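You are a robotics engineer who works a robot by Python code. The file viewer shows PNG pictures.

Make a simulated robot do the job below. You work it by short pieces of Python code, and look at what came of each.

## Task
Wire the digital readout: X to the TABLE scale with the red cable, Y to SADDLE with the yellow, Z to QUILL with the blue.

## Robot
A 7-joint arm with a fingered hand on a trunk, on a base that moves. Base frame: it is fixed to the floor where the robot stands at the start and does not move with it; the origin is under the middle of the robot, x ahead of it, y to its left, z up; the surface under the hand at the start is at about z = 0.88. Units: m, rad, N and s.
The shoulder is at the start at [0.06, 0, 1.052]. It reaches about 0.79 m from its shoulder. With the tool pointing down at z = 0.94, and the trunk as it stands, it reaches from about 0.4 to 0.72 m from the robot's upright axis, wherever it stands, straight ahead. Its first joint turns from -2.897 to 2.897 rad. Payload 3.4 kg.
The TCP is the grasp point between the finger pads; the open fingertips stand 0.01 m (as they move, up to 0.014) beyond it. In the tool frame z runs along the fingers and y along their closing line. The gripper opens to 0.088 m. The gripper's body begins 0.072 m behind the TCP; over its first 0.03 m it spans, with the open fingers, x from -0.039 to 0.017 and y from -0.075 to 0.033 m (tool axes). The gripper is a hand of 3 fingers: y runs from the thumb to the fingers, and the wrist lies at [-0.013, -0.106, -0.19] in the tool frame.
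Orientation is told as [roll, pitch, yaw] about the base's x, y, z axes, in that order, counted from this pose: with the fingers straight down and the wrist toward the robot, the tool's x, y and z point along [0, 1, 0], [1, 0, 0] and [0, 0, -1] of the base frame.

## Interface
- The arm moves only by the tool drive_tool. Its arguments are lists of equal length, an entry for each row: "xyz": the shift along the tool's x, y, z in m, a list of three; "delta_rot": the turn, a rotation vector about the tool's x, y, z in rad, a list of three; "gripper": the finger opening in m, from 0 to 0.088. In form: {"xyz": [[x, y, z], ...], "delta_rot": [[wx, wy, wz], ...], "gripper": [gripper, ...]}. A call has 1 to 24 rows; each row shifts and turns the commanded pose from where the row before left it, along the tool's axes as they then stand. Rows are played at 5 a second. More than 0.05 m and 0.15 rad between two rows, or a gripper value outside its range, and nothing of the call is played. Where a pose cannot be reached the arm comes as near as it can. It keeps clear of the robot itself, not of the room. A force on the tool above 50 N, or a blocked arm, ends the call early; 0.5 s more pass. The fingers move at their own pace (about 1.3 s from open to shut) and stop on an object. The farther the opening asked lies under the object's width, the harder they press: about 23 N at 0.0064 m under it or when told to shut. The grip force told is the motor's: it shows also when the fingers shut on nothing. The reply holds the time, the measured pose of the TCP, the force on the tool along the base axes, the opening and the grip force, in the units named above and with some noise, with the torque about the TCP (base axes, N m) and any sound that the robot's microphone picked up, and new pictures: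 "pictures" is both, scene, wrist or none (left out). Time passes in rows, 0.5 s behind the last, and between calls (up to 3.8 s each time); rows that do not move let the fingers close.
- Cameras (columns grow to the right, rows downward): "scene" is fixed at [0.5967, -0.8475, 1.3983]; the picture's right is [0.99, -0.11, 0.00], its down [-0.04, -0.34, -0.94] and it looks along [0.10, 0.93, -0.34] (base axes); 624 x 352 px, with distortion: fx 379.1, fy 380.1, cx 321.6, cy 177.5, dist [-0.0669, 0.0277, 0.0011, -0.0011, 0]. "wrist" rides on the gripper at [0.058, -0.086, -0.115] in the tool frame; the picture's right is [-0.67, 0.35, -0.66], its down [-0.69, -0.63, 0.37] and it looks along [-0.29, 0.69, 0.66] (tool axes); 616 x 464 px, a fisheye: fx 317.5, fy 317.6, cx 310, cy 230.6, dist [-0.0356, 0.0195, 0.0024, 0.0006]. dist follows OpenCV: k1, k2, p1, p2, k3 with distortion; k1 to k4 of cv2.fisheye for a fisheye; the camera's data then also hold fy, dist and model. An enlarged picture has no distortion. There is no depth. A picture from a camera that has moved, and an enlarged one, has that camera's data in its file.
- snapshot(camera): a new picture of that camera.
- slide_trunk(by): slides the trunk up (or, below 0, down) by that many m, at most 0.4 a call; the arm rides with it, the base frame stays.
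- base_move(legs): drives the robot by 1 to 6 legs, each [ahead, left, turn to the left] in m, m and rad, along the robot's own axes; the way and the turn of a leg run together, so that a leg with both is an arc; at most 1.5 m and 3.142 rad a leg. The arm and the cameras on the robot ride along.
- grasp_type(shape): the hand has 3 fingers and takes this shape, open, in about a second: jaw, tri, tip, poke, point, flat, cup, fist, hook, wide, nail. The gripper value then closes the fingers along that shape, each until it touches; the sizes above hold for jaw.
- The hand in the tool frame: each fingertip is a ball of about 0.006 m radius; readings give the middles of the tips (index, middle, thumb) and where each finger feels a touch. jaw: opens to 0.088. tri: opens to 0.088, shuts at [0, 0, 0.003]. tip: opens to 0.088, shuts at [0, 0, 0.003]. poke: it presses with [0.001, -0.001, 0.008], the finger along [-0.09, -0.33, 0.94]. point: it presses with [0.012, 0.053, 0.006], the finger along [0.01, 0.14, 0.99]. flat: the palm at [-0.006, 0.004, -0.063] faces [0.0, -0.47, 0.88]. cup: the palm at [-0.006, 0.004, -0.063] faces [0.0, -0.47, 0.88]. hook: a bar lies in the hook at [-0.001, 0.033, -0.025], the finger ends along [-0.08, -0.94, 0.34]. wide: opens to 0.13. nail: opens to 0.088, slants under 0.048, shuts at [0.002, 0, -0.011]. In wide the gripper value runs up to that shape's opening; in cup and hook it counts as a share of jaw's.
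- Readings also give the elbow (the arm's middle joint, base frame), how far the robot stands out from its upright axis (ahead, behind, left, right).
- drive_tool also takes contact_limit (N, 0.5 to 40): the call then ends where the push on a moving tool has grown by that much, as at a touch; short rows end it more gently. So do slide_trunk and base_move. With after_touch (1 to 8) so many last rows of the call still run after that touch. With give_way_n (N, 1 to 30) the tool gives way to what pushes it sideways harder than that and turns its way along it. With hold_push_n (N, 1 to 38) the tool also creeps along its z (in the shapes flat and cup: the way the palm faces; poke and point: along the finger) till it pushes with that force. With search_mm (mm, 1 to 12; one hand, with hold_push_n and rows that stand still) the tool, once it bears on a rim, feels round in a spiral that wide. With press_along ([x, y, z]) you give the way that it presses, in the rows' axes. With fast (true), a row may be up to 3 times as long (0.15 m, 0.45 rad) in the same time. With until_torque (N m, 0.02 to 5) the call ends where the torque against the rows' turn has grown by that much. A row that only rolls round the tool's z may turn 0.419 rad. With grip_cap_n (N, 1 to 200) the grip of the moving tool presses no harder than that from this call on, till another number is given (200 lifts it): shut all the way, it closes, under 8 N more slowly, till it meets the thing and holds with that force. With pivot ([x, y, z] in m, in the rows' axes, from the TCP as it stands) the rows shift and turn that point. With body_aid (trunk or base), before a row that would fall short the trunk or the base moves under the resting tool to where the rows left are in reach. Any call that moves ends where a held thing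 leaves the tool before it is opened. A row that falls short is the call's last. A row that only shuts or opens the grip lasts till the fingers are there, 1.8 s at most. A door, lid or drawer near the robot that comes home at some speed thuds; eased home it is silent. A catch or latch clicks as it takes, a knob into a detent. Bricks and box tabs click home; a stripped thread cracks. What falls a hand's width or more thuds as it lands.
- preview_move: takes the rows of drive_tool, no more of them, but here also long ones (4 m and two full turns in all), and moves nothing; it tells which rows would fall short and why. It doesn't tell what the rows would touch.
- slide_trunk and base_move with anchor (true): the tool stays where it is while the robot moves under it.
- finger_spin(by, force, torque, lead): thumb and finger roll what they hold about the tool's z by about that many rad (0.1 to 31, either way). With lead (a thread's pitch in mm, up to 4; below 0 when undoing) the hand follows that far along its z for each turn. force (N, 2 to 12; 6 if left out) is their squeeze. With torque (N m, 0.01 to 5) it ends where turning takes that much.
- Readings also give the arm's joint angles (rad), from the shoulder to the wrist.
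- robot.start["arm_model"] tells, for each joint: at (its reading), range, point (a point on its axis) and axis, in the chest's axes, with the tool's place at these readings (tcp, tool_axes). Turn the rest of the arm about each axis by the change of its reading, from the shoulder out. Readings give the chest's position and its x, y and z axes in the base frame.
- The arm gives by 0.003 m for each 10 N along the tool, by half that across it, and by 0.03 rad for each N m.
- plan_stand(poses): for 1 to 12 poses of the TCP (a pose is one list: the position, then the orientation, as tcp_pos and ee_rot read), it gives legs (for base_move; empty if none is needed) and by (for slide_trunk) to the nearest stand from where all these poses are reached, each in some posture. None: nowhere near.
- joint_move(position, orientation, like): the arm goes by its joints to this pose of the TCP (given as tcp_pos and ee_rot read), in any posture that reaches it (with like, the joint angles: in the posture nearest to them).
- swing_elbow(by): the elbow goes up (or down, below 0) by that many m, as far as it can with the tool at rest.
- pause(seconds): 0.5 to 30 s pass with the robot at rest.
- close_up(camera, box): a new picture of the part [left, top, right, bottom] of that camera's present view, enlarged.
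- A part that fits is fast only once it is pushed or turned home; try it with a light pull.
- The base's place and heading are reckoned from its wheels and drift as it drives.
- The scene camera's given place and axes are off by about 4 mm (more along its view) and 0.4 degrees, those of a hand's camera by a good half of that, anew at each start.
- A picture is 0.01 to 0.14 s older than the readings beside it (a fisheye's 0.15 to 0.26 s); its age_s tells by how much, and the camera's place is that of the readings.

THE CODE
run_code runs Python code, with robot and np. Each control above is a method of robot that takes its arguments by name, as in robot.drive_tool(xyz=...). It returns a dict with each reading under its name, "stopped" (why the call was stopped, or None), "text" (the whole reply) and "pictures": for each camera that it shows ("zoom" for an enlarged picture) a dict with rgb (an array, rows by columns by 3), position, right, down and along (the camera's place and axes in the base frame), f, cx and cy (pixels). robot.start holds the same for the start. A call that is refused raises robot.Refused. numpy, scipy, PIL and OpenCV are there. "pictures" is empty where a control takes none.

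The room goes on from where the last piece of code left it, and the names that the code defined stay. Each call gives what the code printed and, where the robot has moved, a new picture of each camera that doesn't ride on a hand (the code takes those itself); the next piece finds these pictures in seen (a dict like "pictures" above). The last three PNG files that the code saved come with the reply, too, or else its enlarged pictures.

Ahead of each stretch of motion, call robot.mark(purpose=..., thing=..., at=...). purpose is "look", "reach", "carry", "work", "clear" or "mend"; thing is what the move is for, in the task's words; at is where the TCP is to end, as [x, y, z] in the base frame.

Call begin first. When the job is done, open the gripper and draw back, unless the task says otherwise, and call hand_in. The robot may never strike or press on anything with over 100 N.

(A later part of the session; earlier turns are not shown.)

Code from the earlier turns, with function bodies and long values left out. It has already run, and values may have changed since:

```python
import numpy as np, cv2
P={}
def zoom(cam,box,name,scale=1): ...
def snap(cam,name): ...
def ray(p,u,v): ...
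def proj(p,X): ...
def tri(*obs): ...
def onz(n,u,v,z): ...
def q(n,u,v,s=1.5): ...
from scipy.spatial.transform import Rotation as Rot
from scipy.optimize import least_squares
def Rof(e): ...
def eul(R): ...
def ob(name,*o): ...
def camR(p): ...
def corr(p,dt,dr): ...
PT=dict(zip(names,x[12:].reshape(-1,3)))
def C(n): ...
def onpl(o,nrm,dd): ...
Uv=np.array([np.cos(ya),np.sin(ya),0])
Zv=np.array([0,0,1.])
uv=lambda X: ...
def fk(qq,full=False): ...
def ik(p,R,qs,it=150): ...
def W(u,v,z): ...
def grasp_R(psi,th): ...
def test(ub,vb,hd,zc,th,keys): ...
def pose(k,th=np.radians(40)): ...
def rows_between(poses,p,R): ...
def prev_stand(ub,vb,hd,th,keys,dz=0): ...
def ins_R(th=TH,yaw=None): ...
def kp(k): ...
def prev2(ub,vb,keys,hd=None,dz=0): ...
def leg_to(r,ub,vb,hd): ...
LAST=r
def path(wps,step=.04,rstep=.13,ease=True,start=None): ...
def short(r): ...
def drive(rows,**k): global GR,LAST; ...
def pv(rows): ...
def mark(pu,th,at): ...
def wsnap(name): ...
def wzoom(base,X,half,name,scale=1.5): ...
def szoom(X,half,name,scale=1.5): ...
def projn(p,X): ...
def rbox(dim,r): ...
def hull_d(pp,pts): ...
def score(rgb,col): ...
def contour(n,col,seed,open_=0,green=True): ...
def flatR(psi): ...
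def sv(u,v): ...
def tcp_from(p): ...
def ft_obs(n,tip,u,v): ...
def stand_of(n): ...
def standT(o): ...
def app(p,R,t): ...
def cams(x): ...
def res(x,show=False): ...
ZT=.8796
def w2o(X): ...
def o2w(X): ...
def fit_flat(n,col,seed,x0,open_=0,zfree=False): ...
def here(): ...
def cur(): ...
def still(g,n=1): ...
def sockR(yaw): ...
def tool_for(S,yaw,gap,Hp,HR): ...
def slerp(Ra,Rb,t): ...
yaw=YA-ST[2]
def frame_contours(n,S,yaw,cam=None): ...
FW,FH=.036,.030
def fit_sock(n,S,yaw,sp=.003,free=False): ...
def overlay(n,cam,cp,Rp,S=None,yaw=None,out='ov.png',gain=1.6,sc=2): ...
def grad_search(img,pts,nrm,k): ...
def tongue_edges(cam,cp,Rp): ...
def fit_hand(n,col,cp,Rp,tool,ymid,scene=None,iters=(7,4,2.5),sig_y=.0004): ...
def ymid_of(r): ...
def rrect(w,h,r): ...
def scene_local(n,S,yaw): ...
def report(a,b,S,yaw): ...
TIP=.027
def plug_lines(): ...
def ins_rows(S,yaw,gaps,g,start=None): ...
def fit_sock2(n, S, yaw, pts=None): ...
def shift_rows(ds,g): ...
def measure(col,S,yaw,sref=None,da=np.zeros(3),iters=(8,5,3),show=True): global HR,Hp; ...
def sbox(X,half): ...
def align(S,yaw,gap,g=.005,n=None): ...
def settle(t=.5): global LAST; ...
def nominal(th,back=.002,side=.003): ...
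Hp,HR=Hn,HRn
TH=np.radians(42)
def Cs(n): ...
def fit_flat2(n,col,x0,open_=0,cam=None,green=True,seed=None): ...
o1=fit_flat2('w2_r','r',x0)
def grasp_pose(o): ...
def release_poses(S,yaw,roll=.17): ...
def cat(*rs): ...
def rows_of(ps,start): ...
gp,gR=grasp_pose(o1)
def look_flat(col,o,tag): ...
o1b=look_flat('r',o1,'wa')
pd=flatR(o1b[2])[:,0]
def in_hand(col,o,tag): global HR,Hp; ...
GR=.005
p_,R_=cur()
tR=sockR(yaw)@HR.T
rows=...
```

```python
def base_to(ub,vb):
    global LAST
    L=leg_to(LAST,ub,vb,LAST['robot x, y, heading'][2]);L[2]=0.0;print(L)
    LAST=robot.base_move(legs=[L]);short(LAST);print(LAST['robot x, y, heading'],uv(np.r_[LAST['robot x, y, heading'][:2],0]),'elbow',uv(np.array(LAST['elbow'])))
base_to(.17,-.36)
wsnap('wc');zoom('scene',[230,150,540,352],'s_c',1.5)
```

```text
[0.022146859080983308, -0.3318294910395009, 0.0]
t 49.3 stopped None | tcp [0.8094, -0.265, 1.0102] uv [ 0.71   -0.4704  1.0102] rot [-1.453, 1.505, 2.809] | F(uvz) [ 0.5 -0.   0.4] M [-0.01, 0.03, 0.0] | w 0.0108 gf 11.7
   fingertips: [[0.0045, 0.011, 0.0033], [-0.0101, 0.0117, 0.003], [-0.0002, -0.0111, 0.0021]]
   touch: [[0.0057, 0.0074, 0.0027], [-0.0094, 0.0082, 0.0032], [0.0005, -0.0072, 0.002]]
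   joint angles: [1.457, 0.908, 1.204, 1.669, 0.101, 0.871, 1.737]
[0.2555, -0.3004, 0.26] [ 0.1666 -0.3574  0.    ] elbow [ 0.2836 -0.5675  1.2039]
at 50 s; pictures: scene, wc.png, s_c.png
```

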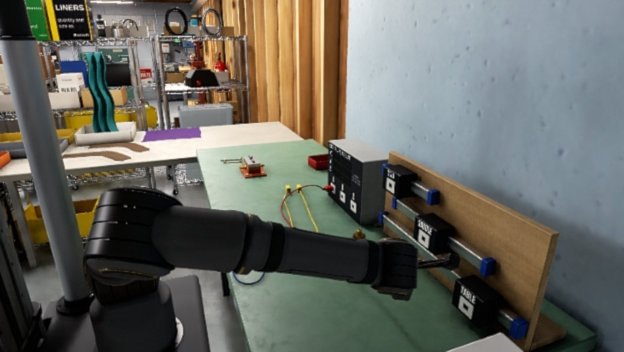

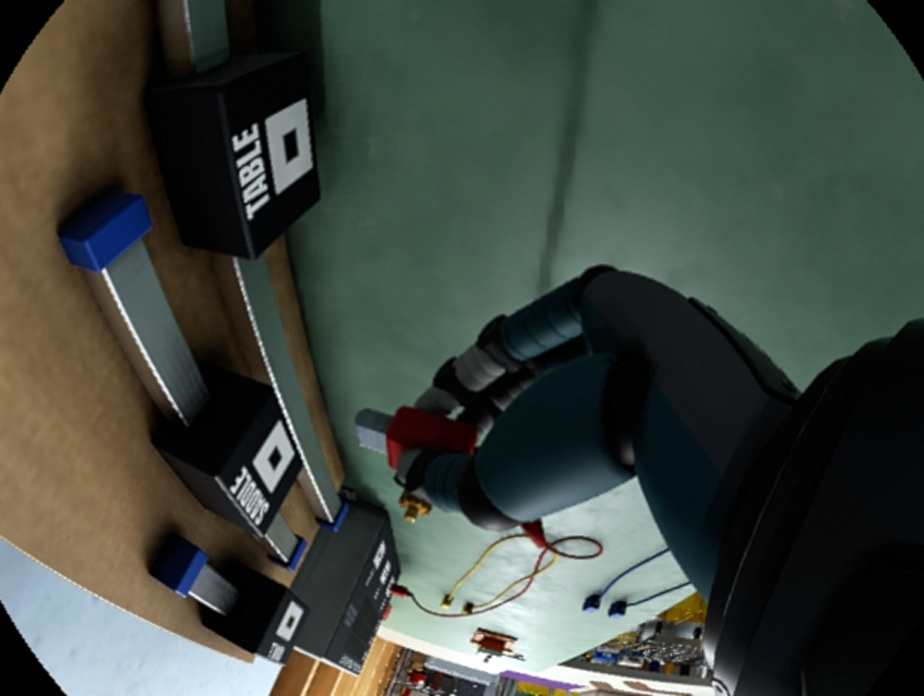

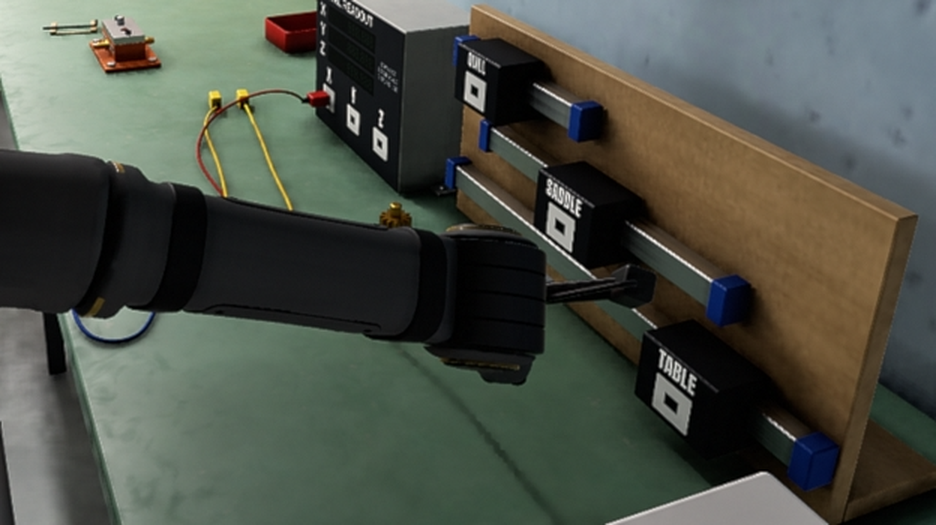

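```python
def wz_at(px,half,name,scale=1.5):
    u,v=px[0]/1.5,px[1]/1.5;return zoom('wrist',[max(0,u-half),max(0,v-half),min(616,u+half),min(464,v+half)],name,scale)
def fit_free(n,px,yaw,dist0):
    o_,d_=ray(C(n[0]),px[0]/1.5,px[1]/1.5);S=o_+d_*dist0;cam=C(n[1]);co=frame_contours(n[1],S,yaw)[0]
    def f(o):
        R=Rot.from_rotvec(o[3:6]).as_matrix()@sockR(yaw)
        return np.r_[hull_d(projn(cam,rrect(FW,FH,.0015)@R.T+o[:3]),co),o[3:6]/[.003,.003,.03]]
    so=least_squares(f,np.r_[S,0,0,0],x_scale=.001,loss='soft_l1');o=so.x;print(n,uv(o[:3]),o[3:].round(4),np.percentile(so.fun[:-3],[5,50,95]).round(2));return o
SP={}
for k,px in [('T',(290,146)),('S',(274,459)),('Q',(289,621))]:
    wz_at(px,55 if k=='T' else 40,'wc_'+k);SP[k]=fit_free(('wc','wc_'+k),px,yaw,np.linalg.norm(w2o(PT[k])-P['wc']['position']));print('  expected',uv(w2o(PT[k])))
```

```text
('wc', 'wc_T') [ 0.8083 -0.5246  0.9254] [-0.0014 -0.0015 -0.0016] [-0.18 -0.03  0.35]
  expected [ 0.8125 -0.5323  0.9206]
('wc', 'wc_S') [ 0.8099 -0.3752  0.9949] [-0.0015 -0.0015 -0.002 ] [-0.15 -0.03  0.17]
  expected [ 0.8135 -0.382   0.9913]
('wc', 'wc_Q') [ 0.8112 -0.227   1.0643] [-0.0006 -0.0007 -0.0009] [-0.14 -0.    0.14]
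  expected [ 0.8128 -0.232   1.0646]
at 50 s; pictures: wc_T.png, wc_S.png, wc_Q.png
```

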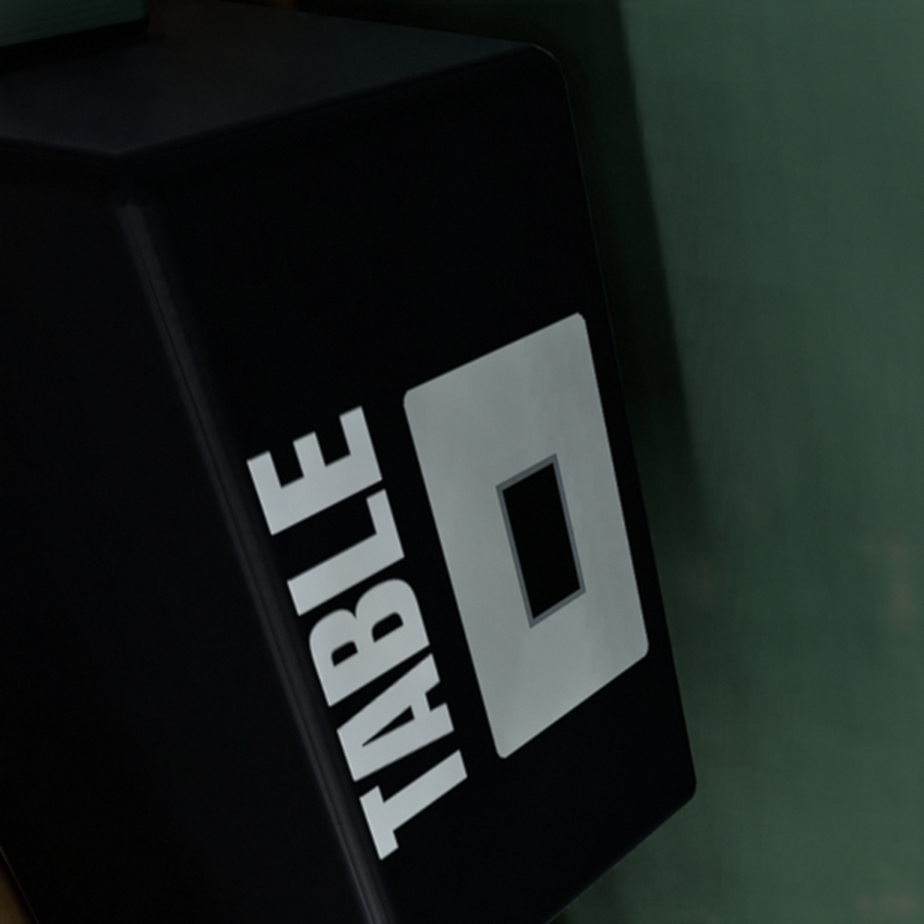

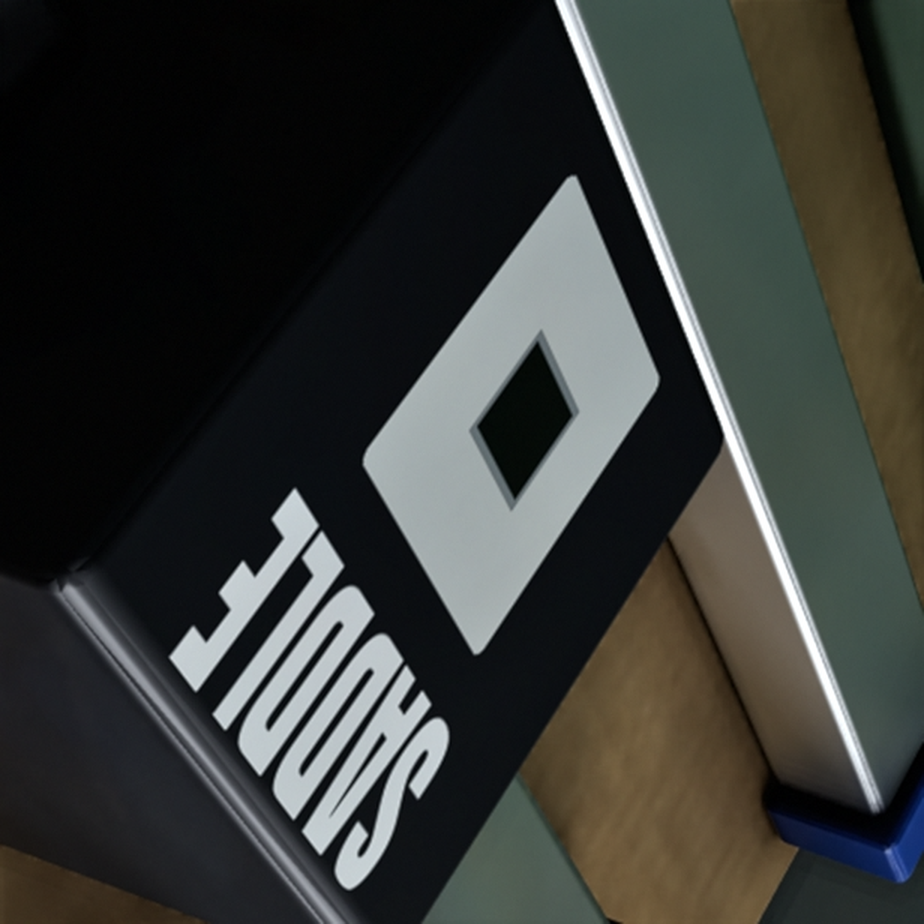

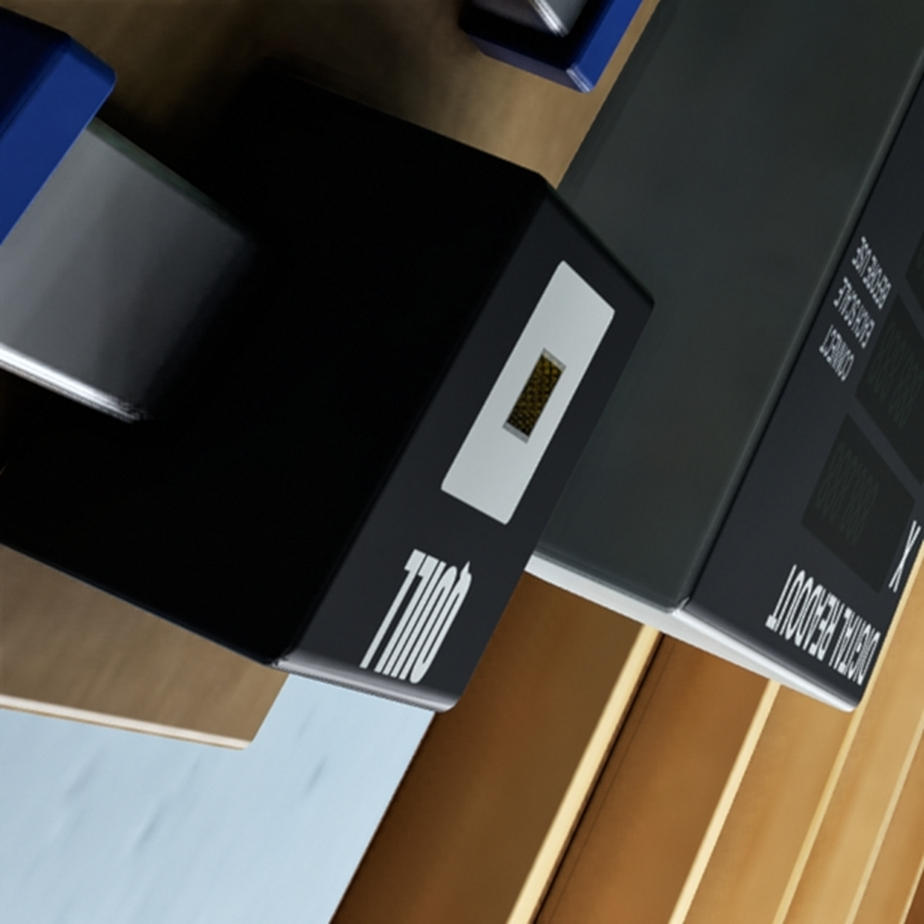

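```python
STT=SP['T'][:3].copy();STT[2]=.9245;Rs=sockR(yaw)
pp,pR=tool_for(STT+Zv*.001,yaw,.006,Hp,HR)
rows=cat(path([(pp+W(-.022,.008,.022),pR,.003),(pp,pR,.003)],step=.022),still(.003,2));pv(rows)
drive(rows,grip_cap_n=17)
S1,a,b=measure('r',STT,yaw)
```

```text
10 rows: every row is in reach
t 51.7 stopped None | tcp [0.8881, -0.3038, 0.9258] uv [ 0.7756 -0.5287  0.9258] rot [-1.423, 1.505, 2.839] | F(uvz) [ 0.2  0.7 -1. ] M [0.01, -0.04, -0.01] | w 0.0119 gf 11.8
   mean force: [-0.11, -0.03, -0.03]
   fingertips: [[0.0051, 0.0101, 0.003], [-0.0091, 0.0121, 0.0035], [0.0004, -0.0119, 0.0022]]
   touch: [[0.0048, 0.007, 0.0031], [-0.0085, 0.0083, 0.0036], [0.0001, -0.0075, 0.0012]]
   joint angles: [1.133, 1.237, 0.984, 1.133, 0.012, 1.009, 1.639]
   joints allow a turn about the tool's z of: [0.524, -1.571]
w18_z sock d(uvz mm) [ 1.3 -2.9 -0.3] rot [ 0.0007 -0.0007 -0.0026]
plug shift [ 0.42 -0.62  0.36] rot deg [-2.3   2.43  2.12] edges [0.2, 0.2, -0.8]
plug shift [ 0.01 -0.    0.01] rot deg [-0.09  0.13  0.18] edges [0.2, 0.2, -0.8]
tip rel. hole (along, right, down) mm [-6.88 -1.4  -2.09] rot deg [-2.12  2.59  2.22]
Hp [-0.0016 -0.0003  0.0042] tcp uv [ 0.7742 -0.5289  0.9246]
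at 52 s; pictures: scene, w18.png, ov.png
```

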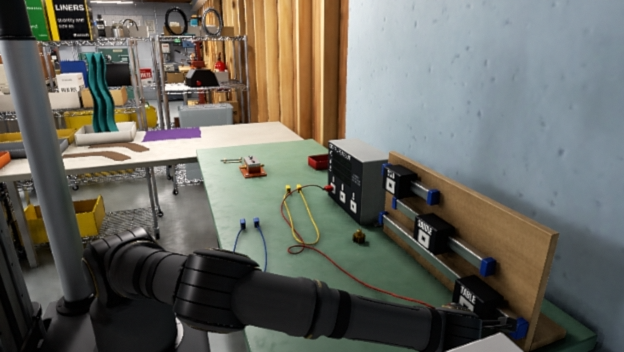

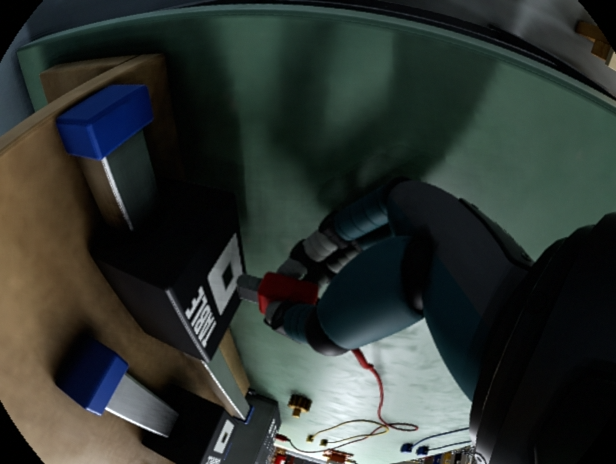

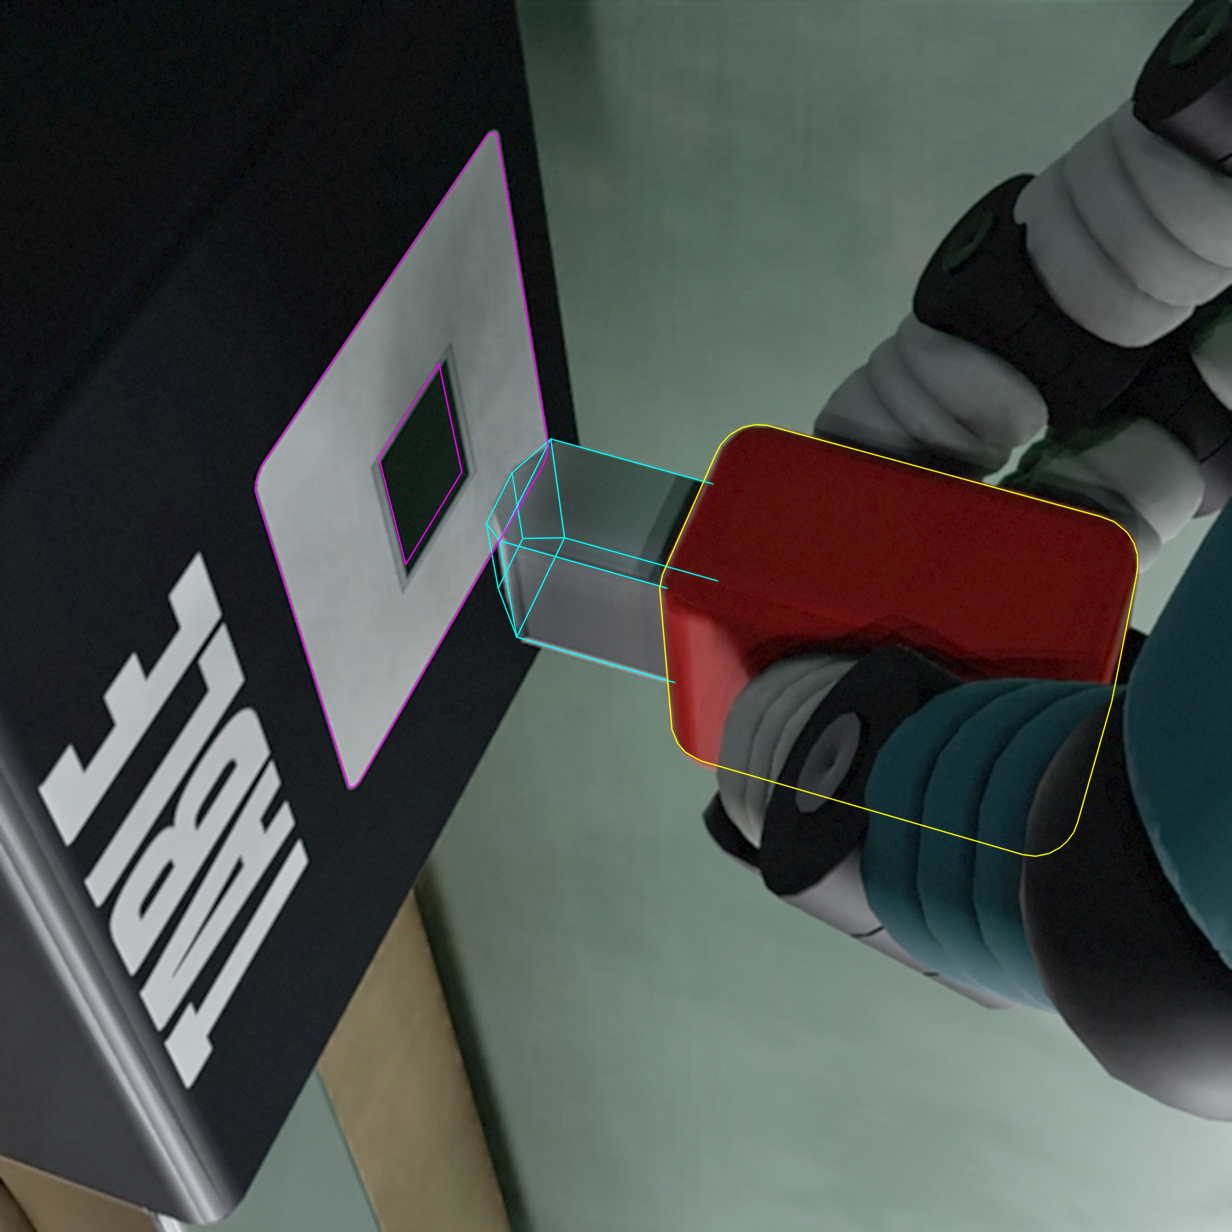

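```python
mark('work','second red cable plug into TABLE socket',tool_for(S1,yaw,-.013,Hp,HR)[0])
drive(cat(align(S1,yaw,.002,.003,2),still(.003,2)))
S1,a,b=measure('r',S1,yaw)
```

```text
t 52.6 stopped None | tcp [0.8923, -0.306, 0.9234] uv [ 0.7791 -0.5319  0.9234] rot [-1.487, 1.446, 2.815] | F(uvz) [-0.8  0.3 -0.6] M [-0.02, 0.02, -0.02] | w 0.0119 gf 11.6
   mean force: [0.09, -0.16, -0.16]
   fingertips: [[0.0051, 0.0101, 0.003], [-0.0091, 0.0121, 0.0035], [0.0004, -0.0119, 0.0022]]
   touch: [[0.0045, 0.0065, 0.0027], [-0.009, 0.0079, 0.0025], [0.0003, -0.0075, 0.0026]]
   joint angles: [1.054, 1.292, 0.963, 0.963, 0.009, 1.15, 1.663]
   joints allow a turn about the tool's z of: [0.175, -1.571]
w19_z sock d(uvz mm) [-0.  -1.6  0.1] rot [ 0.0014  0.0021 -0.0004]
plug shift [ 0.16 -0.21  0.1 ] rot deg [ 2.87 -0.61 -1.31] edges [0.2, 0.1, -1.5]
plug shift [-0.   -0.02 -0.  ] rot deg [ 0.16 -0.09 -0.14] edges [0.1, 0.2, -1.5]
tip rel. hole (along, right, down) mm [-1.81 -0.09  0.09] rot deg [ 2.96 -0.67 -1.43]
Hp [-0.0016 -0.0002  0.0044] tcp uv [ 0.7792 -0.5339  0.9241]
at 53 s; pictures: scene, w19.png, ov.png
```

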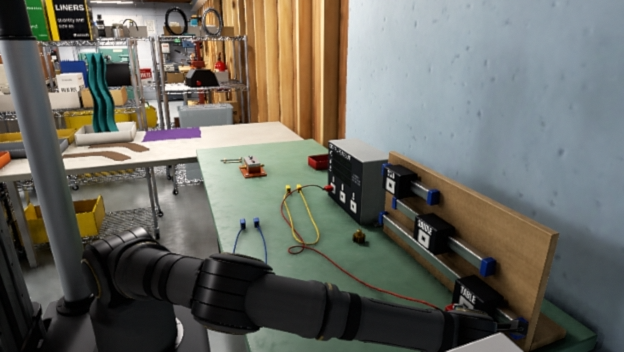

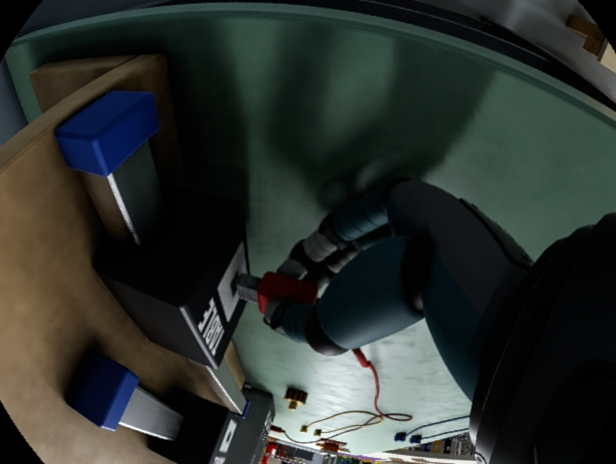

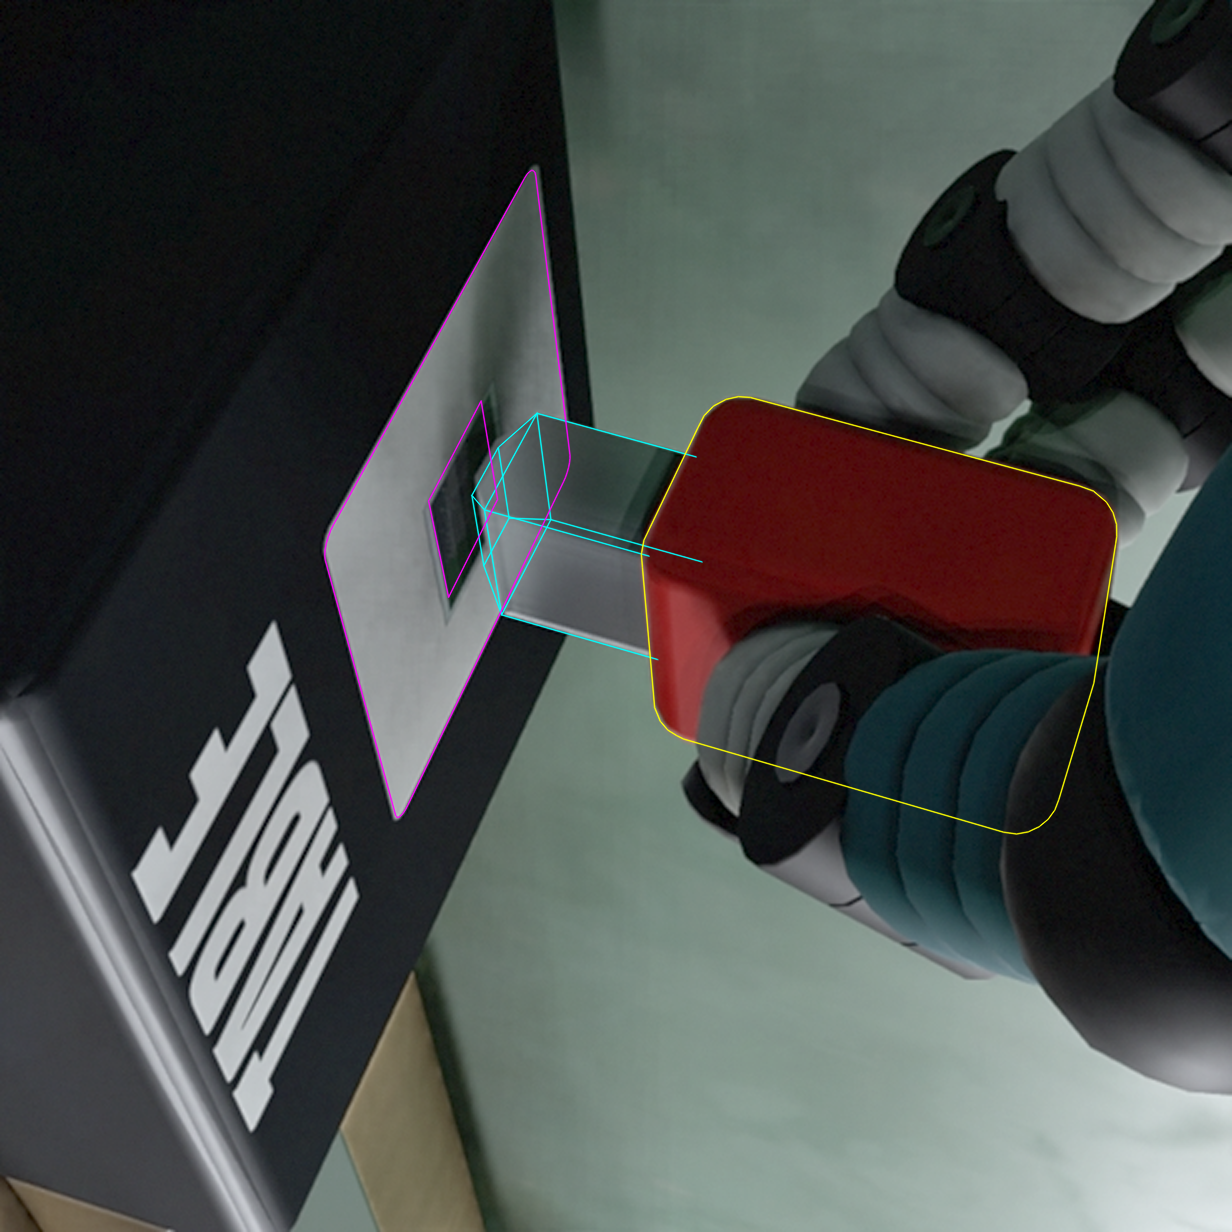

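```python
p_,R_=cur();a=p_+R_@Hp;b=R_@HR;tip=a+b[:,0]*TIP
b=slerp(Rs,b,.75);HR=R_.T@b;Hp=R_.T@(tip-b[:,0]*TIP-p_)
rows=cat(ins_rows(S1,yaw,[.001,-.001,-.003,-.005,-.007,-.009,-.011],.003));pv(ins_rows(S1,yaw,[-.025],.003))
drive(rows,contact_limit=5)
S1,a,b=measure('r',S1,yaw)
```

```text
1 rows: every row is in reach
t 54.7 stopped stopped in row 7: the force on the tool changed by as much as was asked; the commanded pose now lies on the row's line, as far along as the tool got | tcp [0.9019, -0.3036, 0.9244] uv [ 0.7889 -0.5321  0.9244] rot [-1.166, 1.468, 3.114] | F(uvz) [-3.   0.4 -1.5] M [0.01, 0.04, -0.03] | w 0.011 gf 16.7
   fingertips: [[0.0091, 0.0089, 0.0028], [-0.0091, 0.0121, 0.0035], [0.0004, -0.0119, 0.0022]]
   touch: [[0.0087, 0.0065, 0.0031], [-0.0095, 0.008, 0.0024], [0.0008, -0.008, 0.0014]]
   joint angles: [1.031, 1.272, 0.946, 0.965, 0.002, 1.11, 1.676]
   joints allow a turn about the tool's z of: [0.349, -1.571]
   stopped in row 7: the force on the tool changed by as much as was asked; the commanded pose now lies on the row's line, as far along as the tool got
w20_z sock d(uvz mm) [0.1 0.6 0.5] rot [ 0.0003  0.0009 -0.0029]
plug shift [ 0.39  1.03 -0.28] rot deg [-4.87  4.75 -0.15] edges [0.5, -0.5, -0.6]
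plug shift [-0.07  0.43 -0.17] rot deg [-3.08  1.87  0.65] edges [-0.2, 0.6, 0.6]
tip rel. hole (along, right, down) mm [ 7.22  0.73 -2.15] rot deg [-7.99  6.33  0.45]
Hp [-0.0006 -0.0007  0.0036] tcp uv [ 0.7881 -0.5322  0.9233]
at 55 s; pictures: scene, w20.png, ov.png
```

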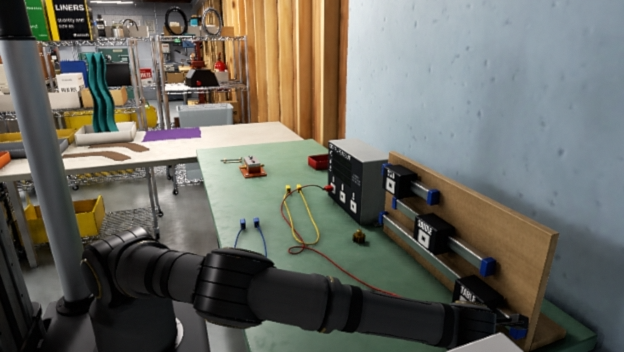

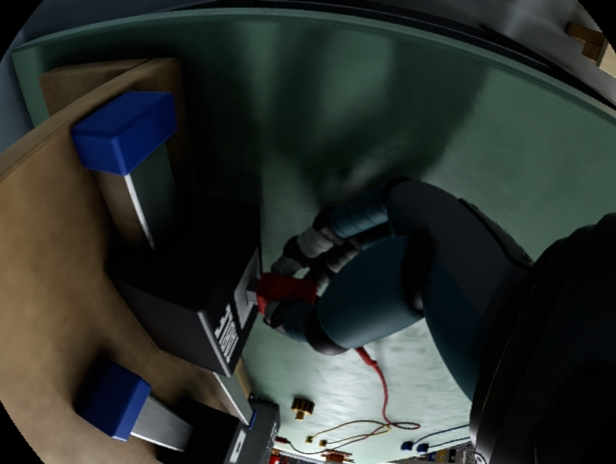

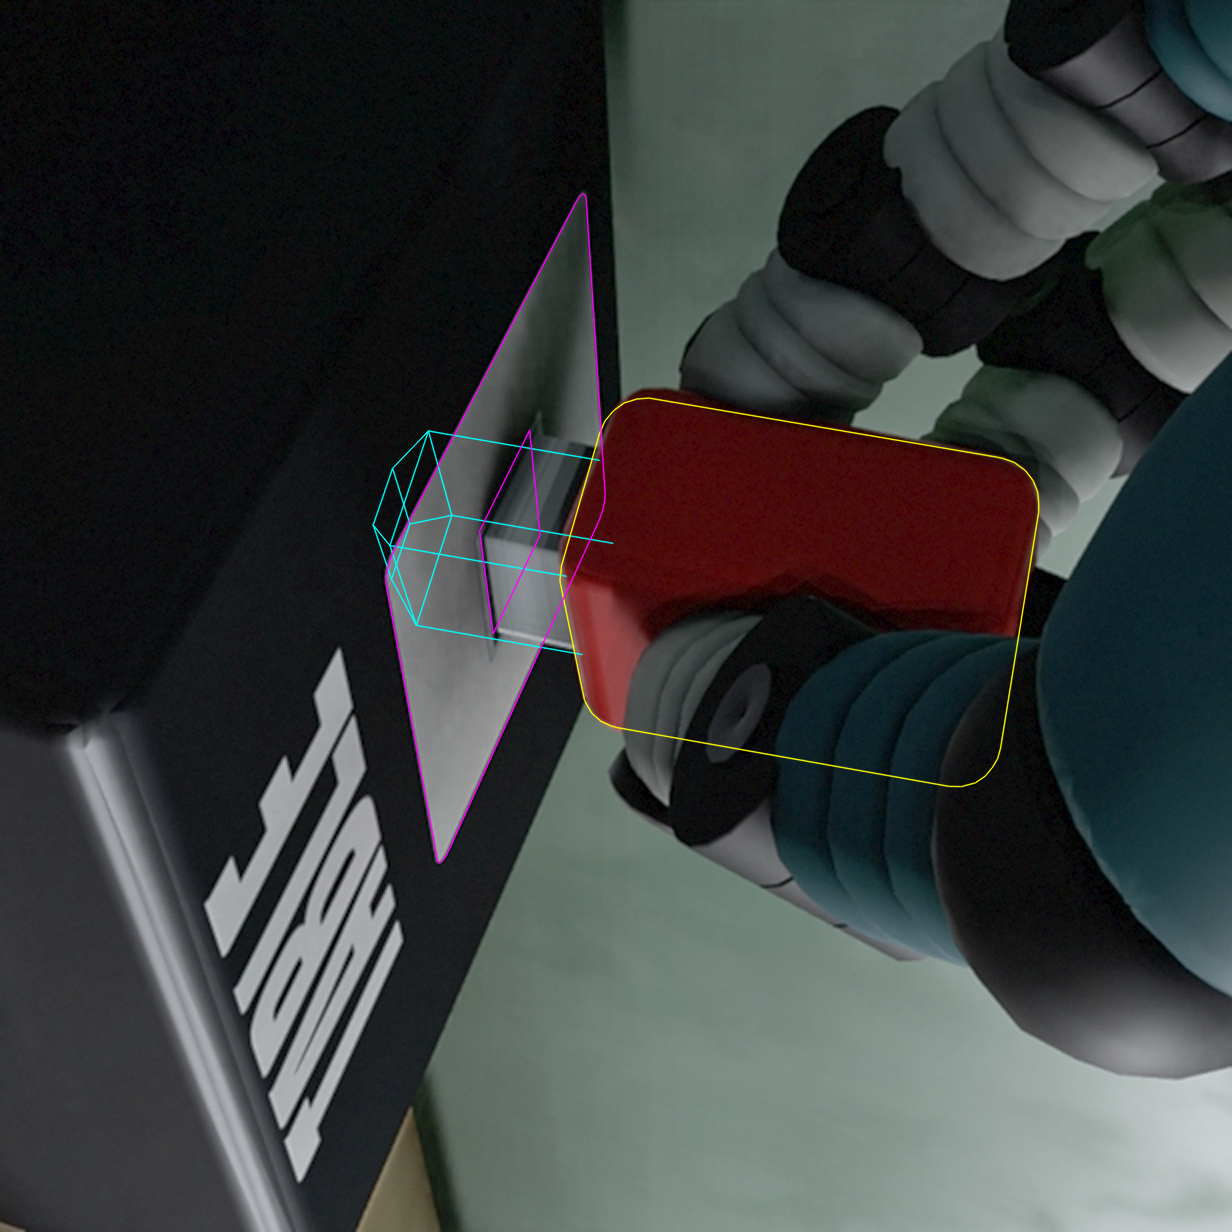

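```python
HR=slerp(HR,cur()[1].T@Rs,.8)
r=drive(shift_rows([Rs[:,0]*.0016]*8,.003),contact_limit=18)
S1,a,b=measure('r',S1,yaw,da=-Uv*.001)
```

```text
t 56.7 stopped None | tcp [0.9102, -0.3028, 0.9251] uv [ 0.7972 -0.5336  0.9251] rot [-1.158, 1.472, 3.127] | F(uvz) [-12.8  -1.   -0.4] M [-0.02, 0.01, 0.03] | w 0.011 gf 16.8
   fingertips: [[0.0019, 0.0102, 0.0031], [-0.0091, 0.0121, 0.0035], [-0.0016, -0.011, 0.0023]]
   touch: [[0.0021, 0.0064, 0.0033], [-0.0089, 0.008, 0.0028], [-0.0012, -0.0074, 0.0026]]
   joint angles: [0.977, 1.306, 0.935, 0.864, -0.002, 1.15, 1.681]
   joints allow a turn about the tool's z of: [0.175, -1.571]
   heard: snap
w21_z sock d(uvz mm) [-0.7 -0.7  1.4] rot [ 0.0012  0.0008 -0.0019]
plug shift [-2.53 -2.3   0.21] rot deg [ 2.39 -1.13 -2.25] edges [0.5, -0.4, -0.6]
plug shift [-0.01 -0.06 -0.01] rot deg [ 0.72 -0.25 -0.37] edges [0.4, -0.0, 0.3]
tip rel. hole (along, right, down) mm [12.67 -2.    0.53] rot deg [ 1.28  0.   -2.6 ]
Hp [-0.0048  0.      0.0032] tcp uv [ 0.7963 -0.5339  0.9254]
at 57 s; pictures: scene, w21.png, ov.png
```

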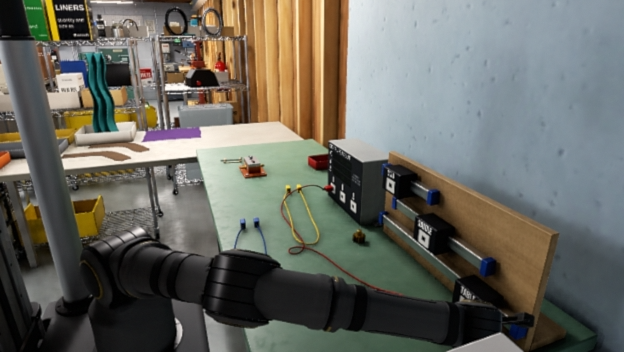

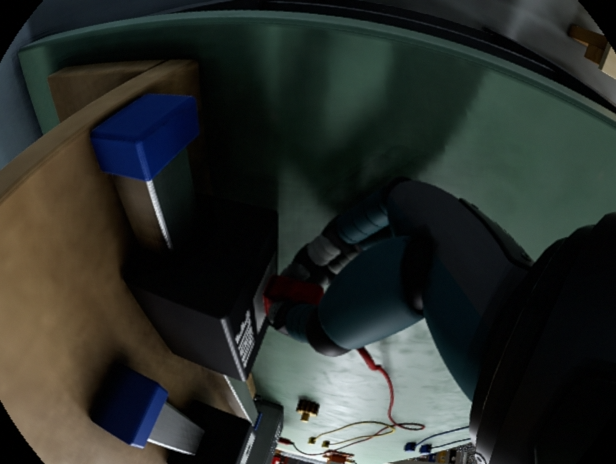

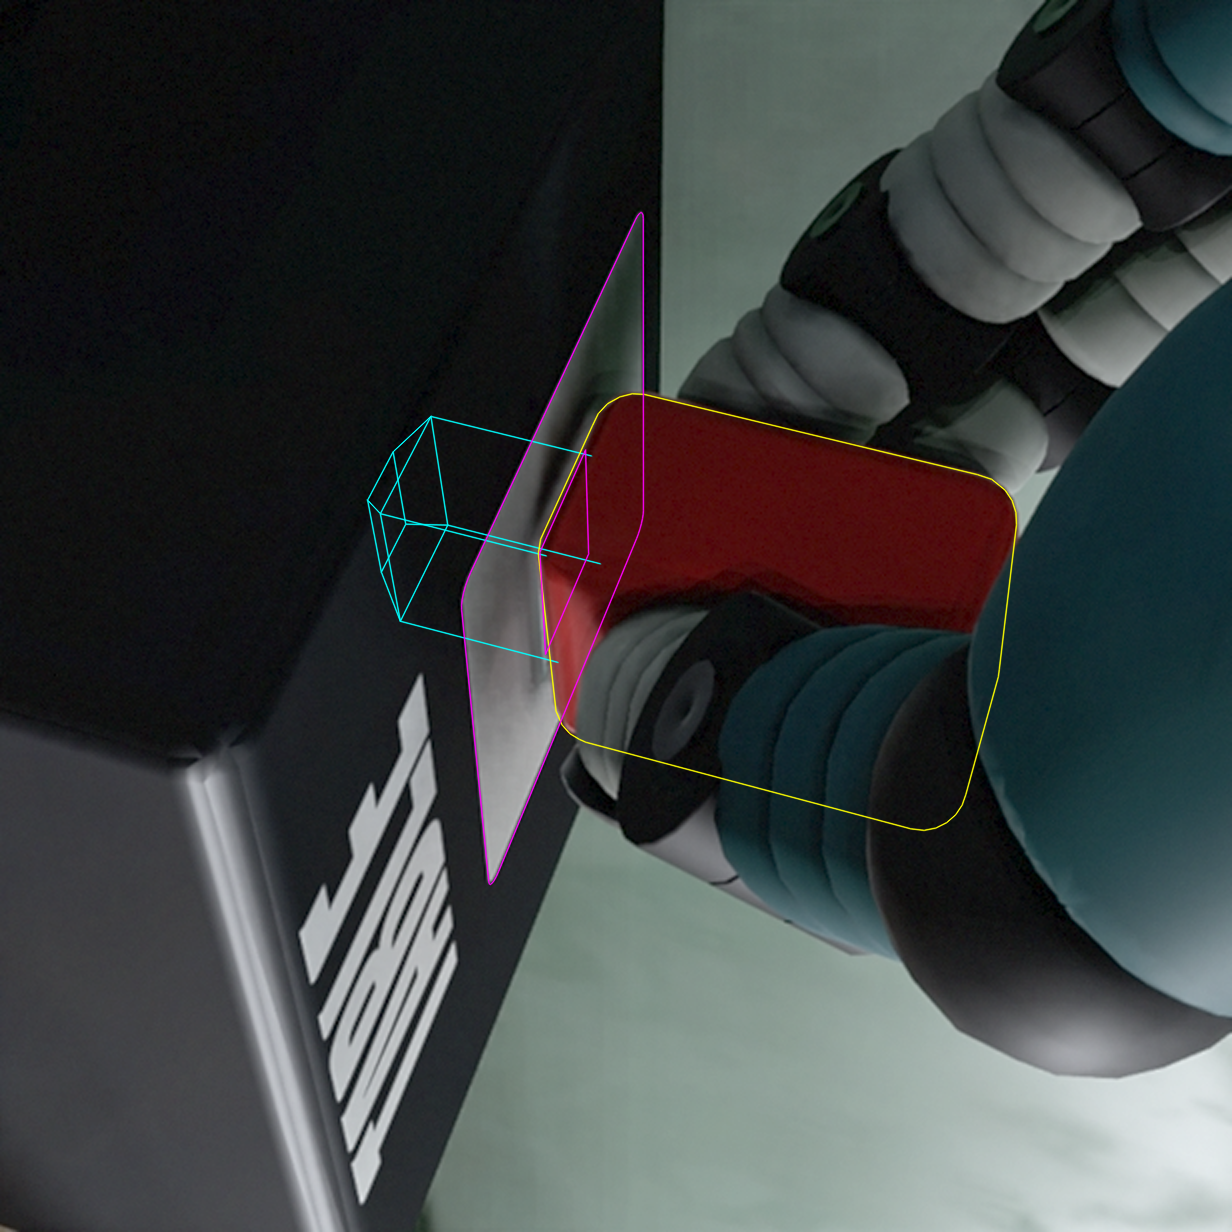

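```python
def pull(thing,g,col,S,tgt=3.5):
    F=-np.array(LAST['contact_force'])@Rs[:,0];d=(F+tgt)/1.7*.001;print('back',d)
    mark('work','light pull on '+thing,cur()[0]-Rs[:,0]*.004)
    r=drive(shift_rows([-Rs[:,0]*d*w_ for w_ in(.3,.3,.25,.15,0,0)],g));print('pull N',np.array(r['mean force'])@Rs[:,0])
    return measure(col,S,yaw,da=Uv*.003)
S1,a,b=pull('red plug in TABLE socket',.003,'r',S1)
```

```text
back 0.009601321847980179
t 58.0 stopped None | tcp [0.9068, -0.3019, 0.9254] uv [ 0.7941 -0.5318  0.9254] rot [-1.174, 1.474, 3.106] | F(uvz) [ 5.1 -1.5  1.3] M [-0.02, -0.09, -0.02] | w 0.0111 gf 17.2
   mean force: [4.47, -0.05, 1.43]
   fingertips: [[0.0032, 0.0099, 0.0029], [-0.0091, 0.0121, 0.0035], [0.0012, -0.011, 0.0015]]
   touch: [[0.002, 0.0064, 0.0026], [-0.0094, 0.0071, 0.003], [0.0012, -0.0085, 0.0018]]
   joint angles: [1.011, 1.279, 0.939, 0.932, 0.007, 1.115, 1.676]
   joints allow a turn about the tool's z of: [0.175, -1.571]
pull N 4.309211408545479
w22_z sock d(uvz mm) [ 0.6 -1.5 -0. ] rot [ 0.001   0.0013 -0.001 ]
plug shift [-0.25  0.74 -0.15] rot deg [ 0.51 -0.51  2.83] edges [-0.1, 0.4, 0.6]
plug shift [0.02 0.   0.04] rot deg [-0.37 -0.05  0.26] edges [-0.9, 0.8, 0.0]
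tip rel. hole (along, right, down) mm [13.33 -1.75  0.74] rot deg [ 1.51 -0.4   0.67]
Hp [-0.0022 -0.0003  0.0044] tcp uv [ 0.7947 -0.5334  0.9253]
at 58 s; pictures: scene, w22.png, ov.png
```

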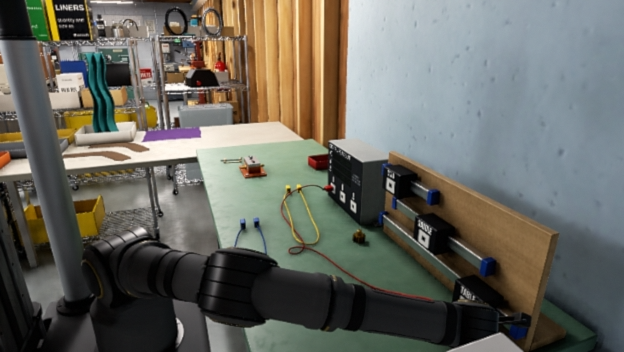

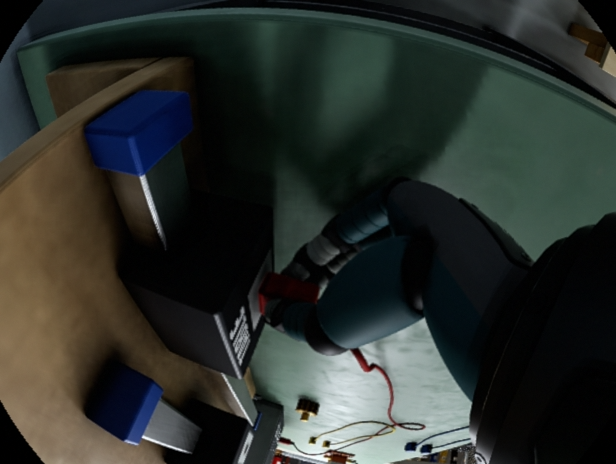

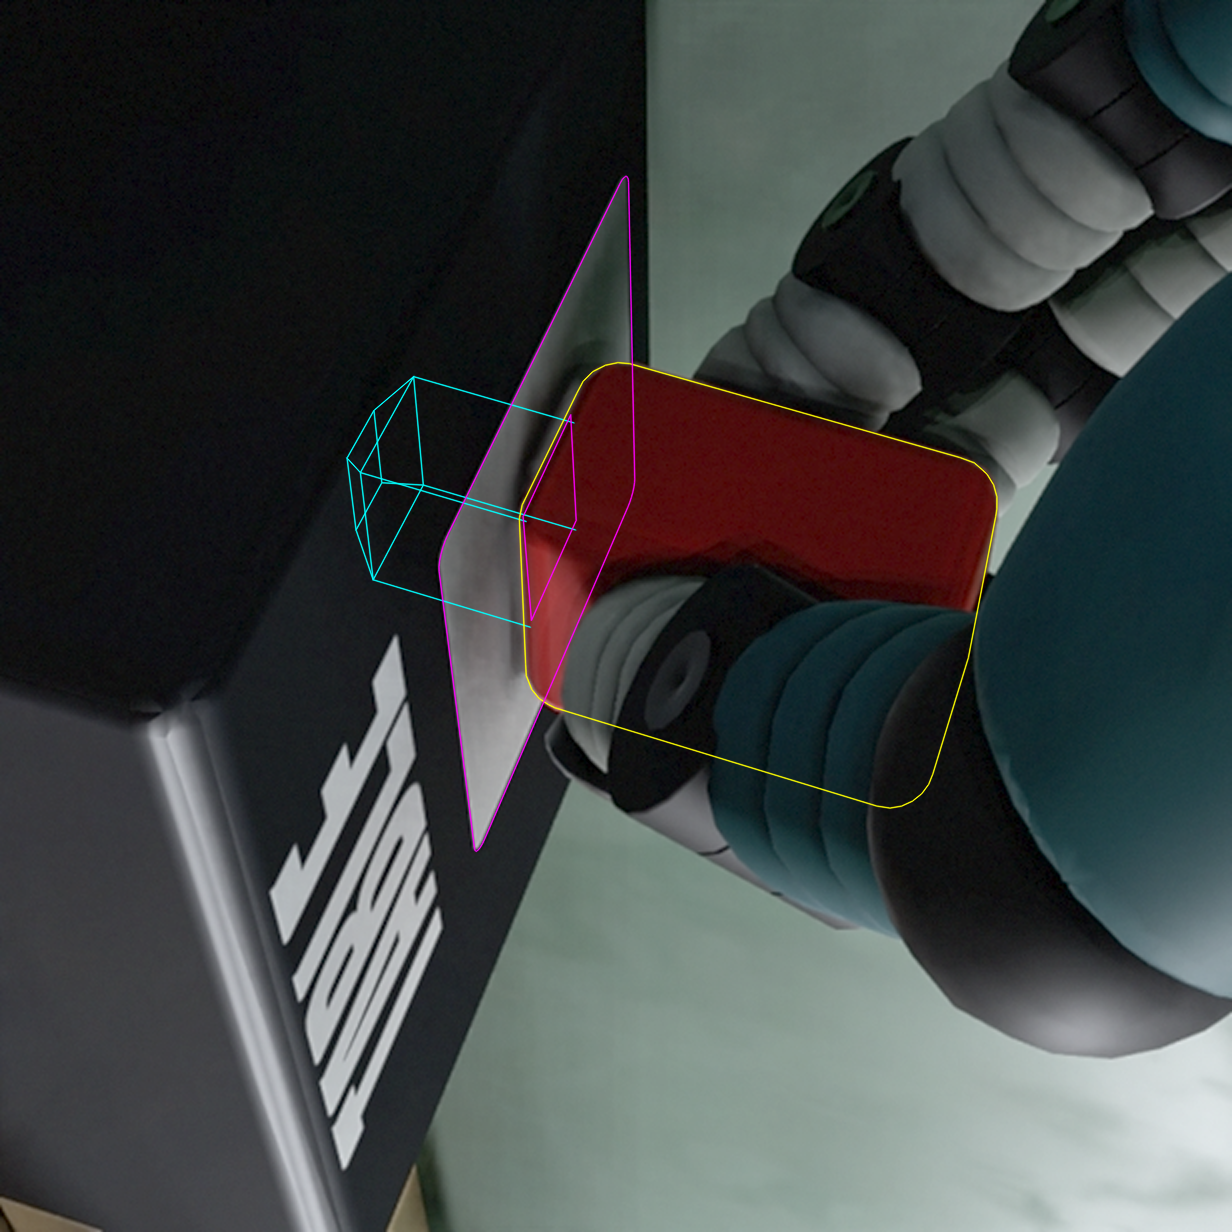

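```python
def release(thing,S,extra,out_d=.032,roll=.17):
    global GR
    st0=cur();rel,out=release_poses(S,yaw,roll);pr,Rr,_=rel[-1];GR=.022
    wps=[(pr+out*out_d,Rr,.024)]+extra(pr+out*out_d,Rr)
    rows=cat(rows_of(rel,st0),path(wps,step=.022,start=(pr,Rr)));pv(rows)
    mark('clear',thing,wps[-1][0]);return drive(rows)
gR=grasp_R(np.radians(96),TH)
release('red cable plug in TABLE socket',S1,lambda p,R:[(p+W(-.025,-.002,.03),slerp(R,gR,.12),.026),(p+W(-.07,.03,.085),slerp(R,gR,.35),.026)])
zoom('scene',[260,165,380,275],'s_c',1.5)
```

```text
12 rows: every row is in reach
t 61.0 stopped None | tcp [0.8235, -0.3223, 1.0155] uv [ 0.7084 -0.5293  1.0155] rot [1.046, 0.95, -0.582] | F(uvz) [ 0.9 -0.  -0.2] M [0.01, 0.01, 0.0] | w 0.0256 gf 0.1
   fingertips: [[0.0055, 0.0175, 0.0031], [-0.0087, 0.0194, 0.0037], [-0.0003, -0.0201, 0.002]]
   joint angles: [1.428, 0.892, 1.173, 1.484, -0.103, 0.918, 1.117]
   joints allow a turn about the tool's z of: [1.047, -2.618]
at 61 s; pictures: scene, s_c.png
```

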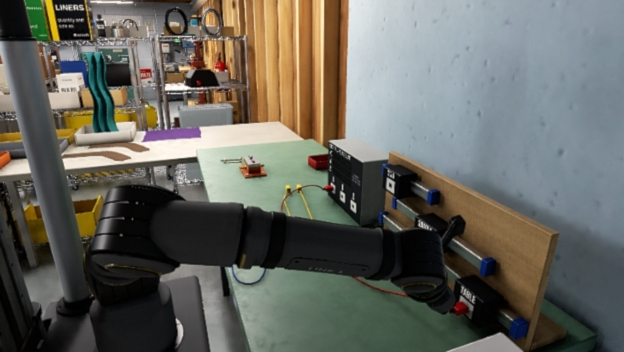

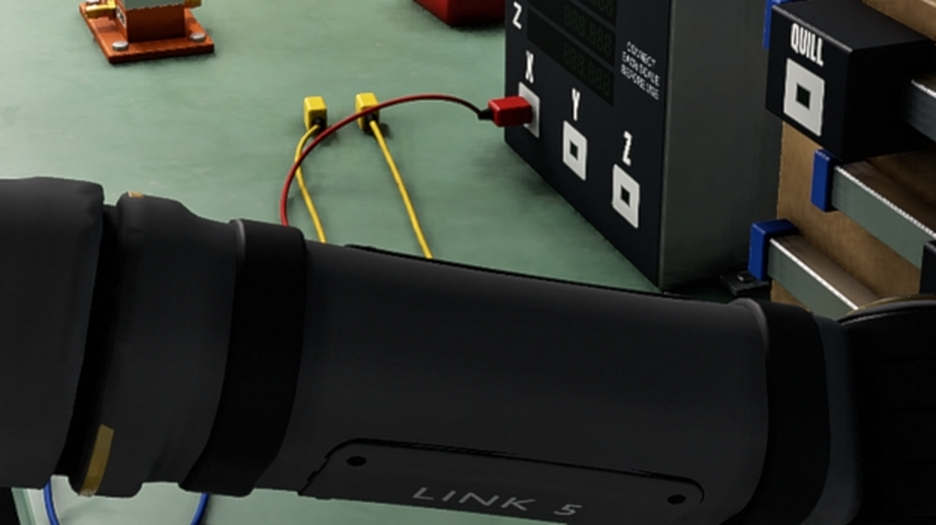

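```python
mark('reach','yellow cable plug',w2o(PT['y2'])-Zv*.005)
base_to(.155,-.14)
wsnap('wd');zoom('scene',[260,165,380,275],'s_c',1.5)
```

```text
[-0.013539898040977633, 0.21787417797250794, 0.0]
t 62.9 stopped None | tcp [0.755, -0.1198, 1.0144] uv [ 0.6961 -0.3159  1.0144] rot [1.046, 0.946, -0.588] | F(uvz) [-0.6  0.2 -0.2] M [0.03, -0.02, 0.01] | w 0.0256 gf 0.0
   fingertips: [[0.0055, 0.0175, 0.0031], [-0.0087, 0.0194, 0.0037], [-0.0003, -0.0201, 0.002]]
   joint angles: [1.429, 0.89, 1.173, 1.485, -0.103, 0.916, 1.115]
[0.1892, -0.0963, 0.262] [ 0.1568 -0.1431  0.    ] elbow [ 0.2764 -0.3486  1.2062]
at 63 s; pictures: scene, wd.png, s_c.png
```

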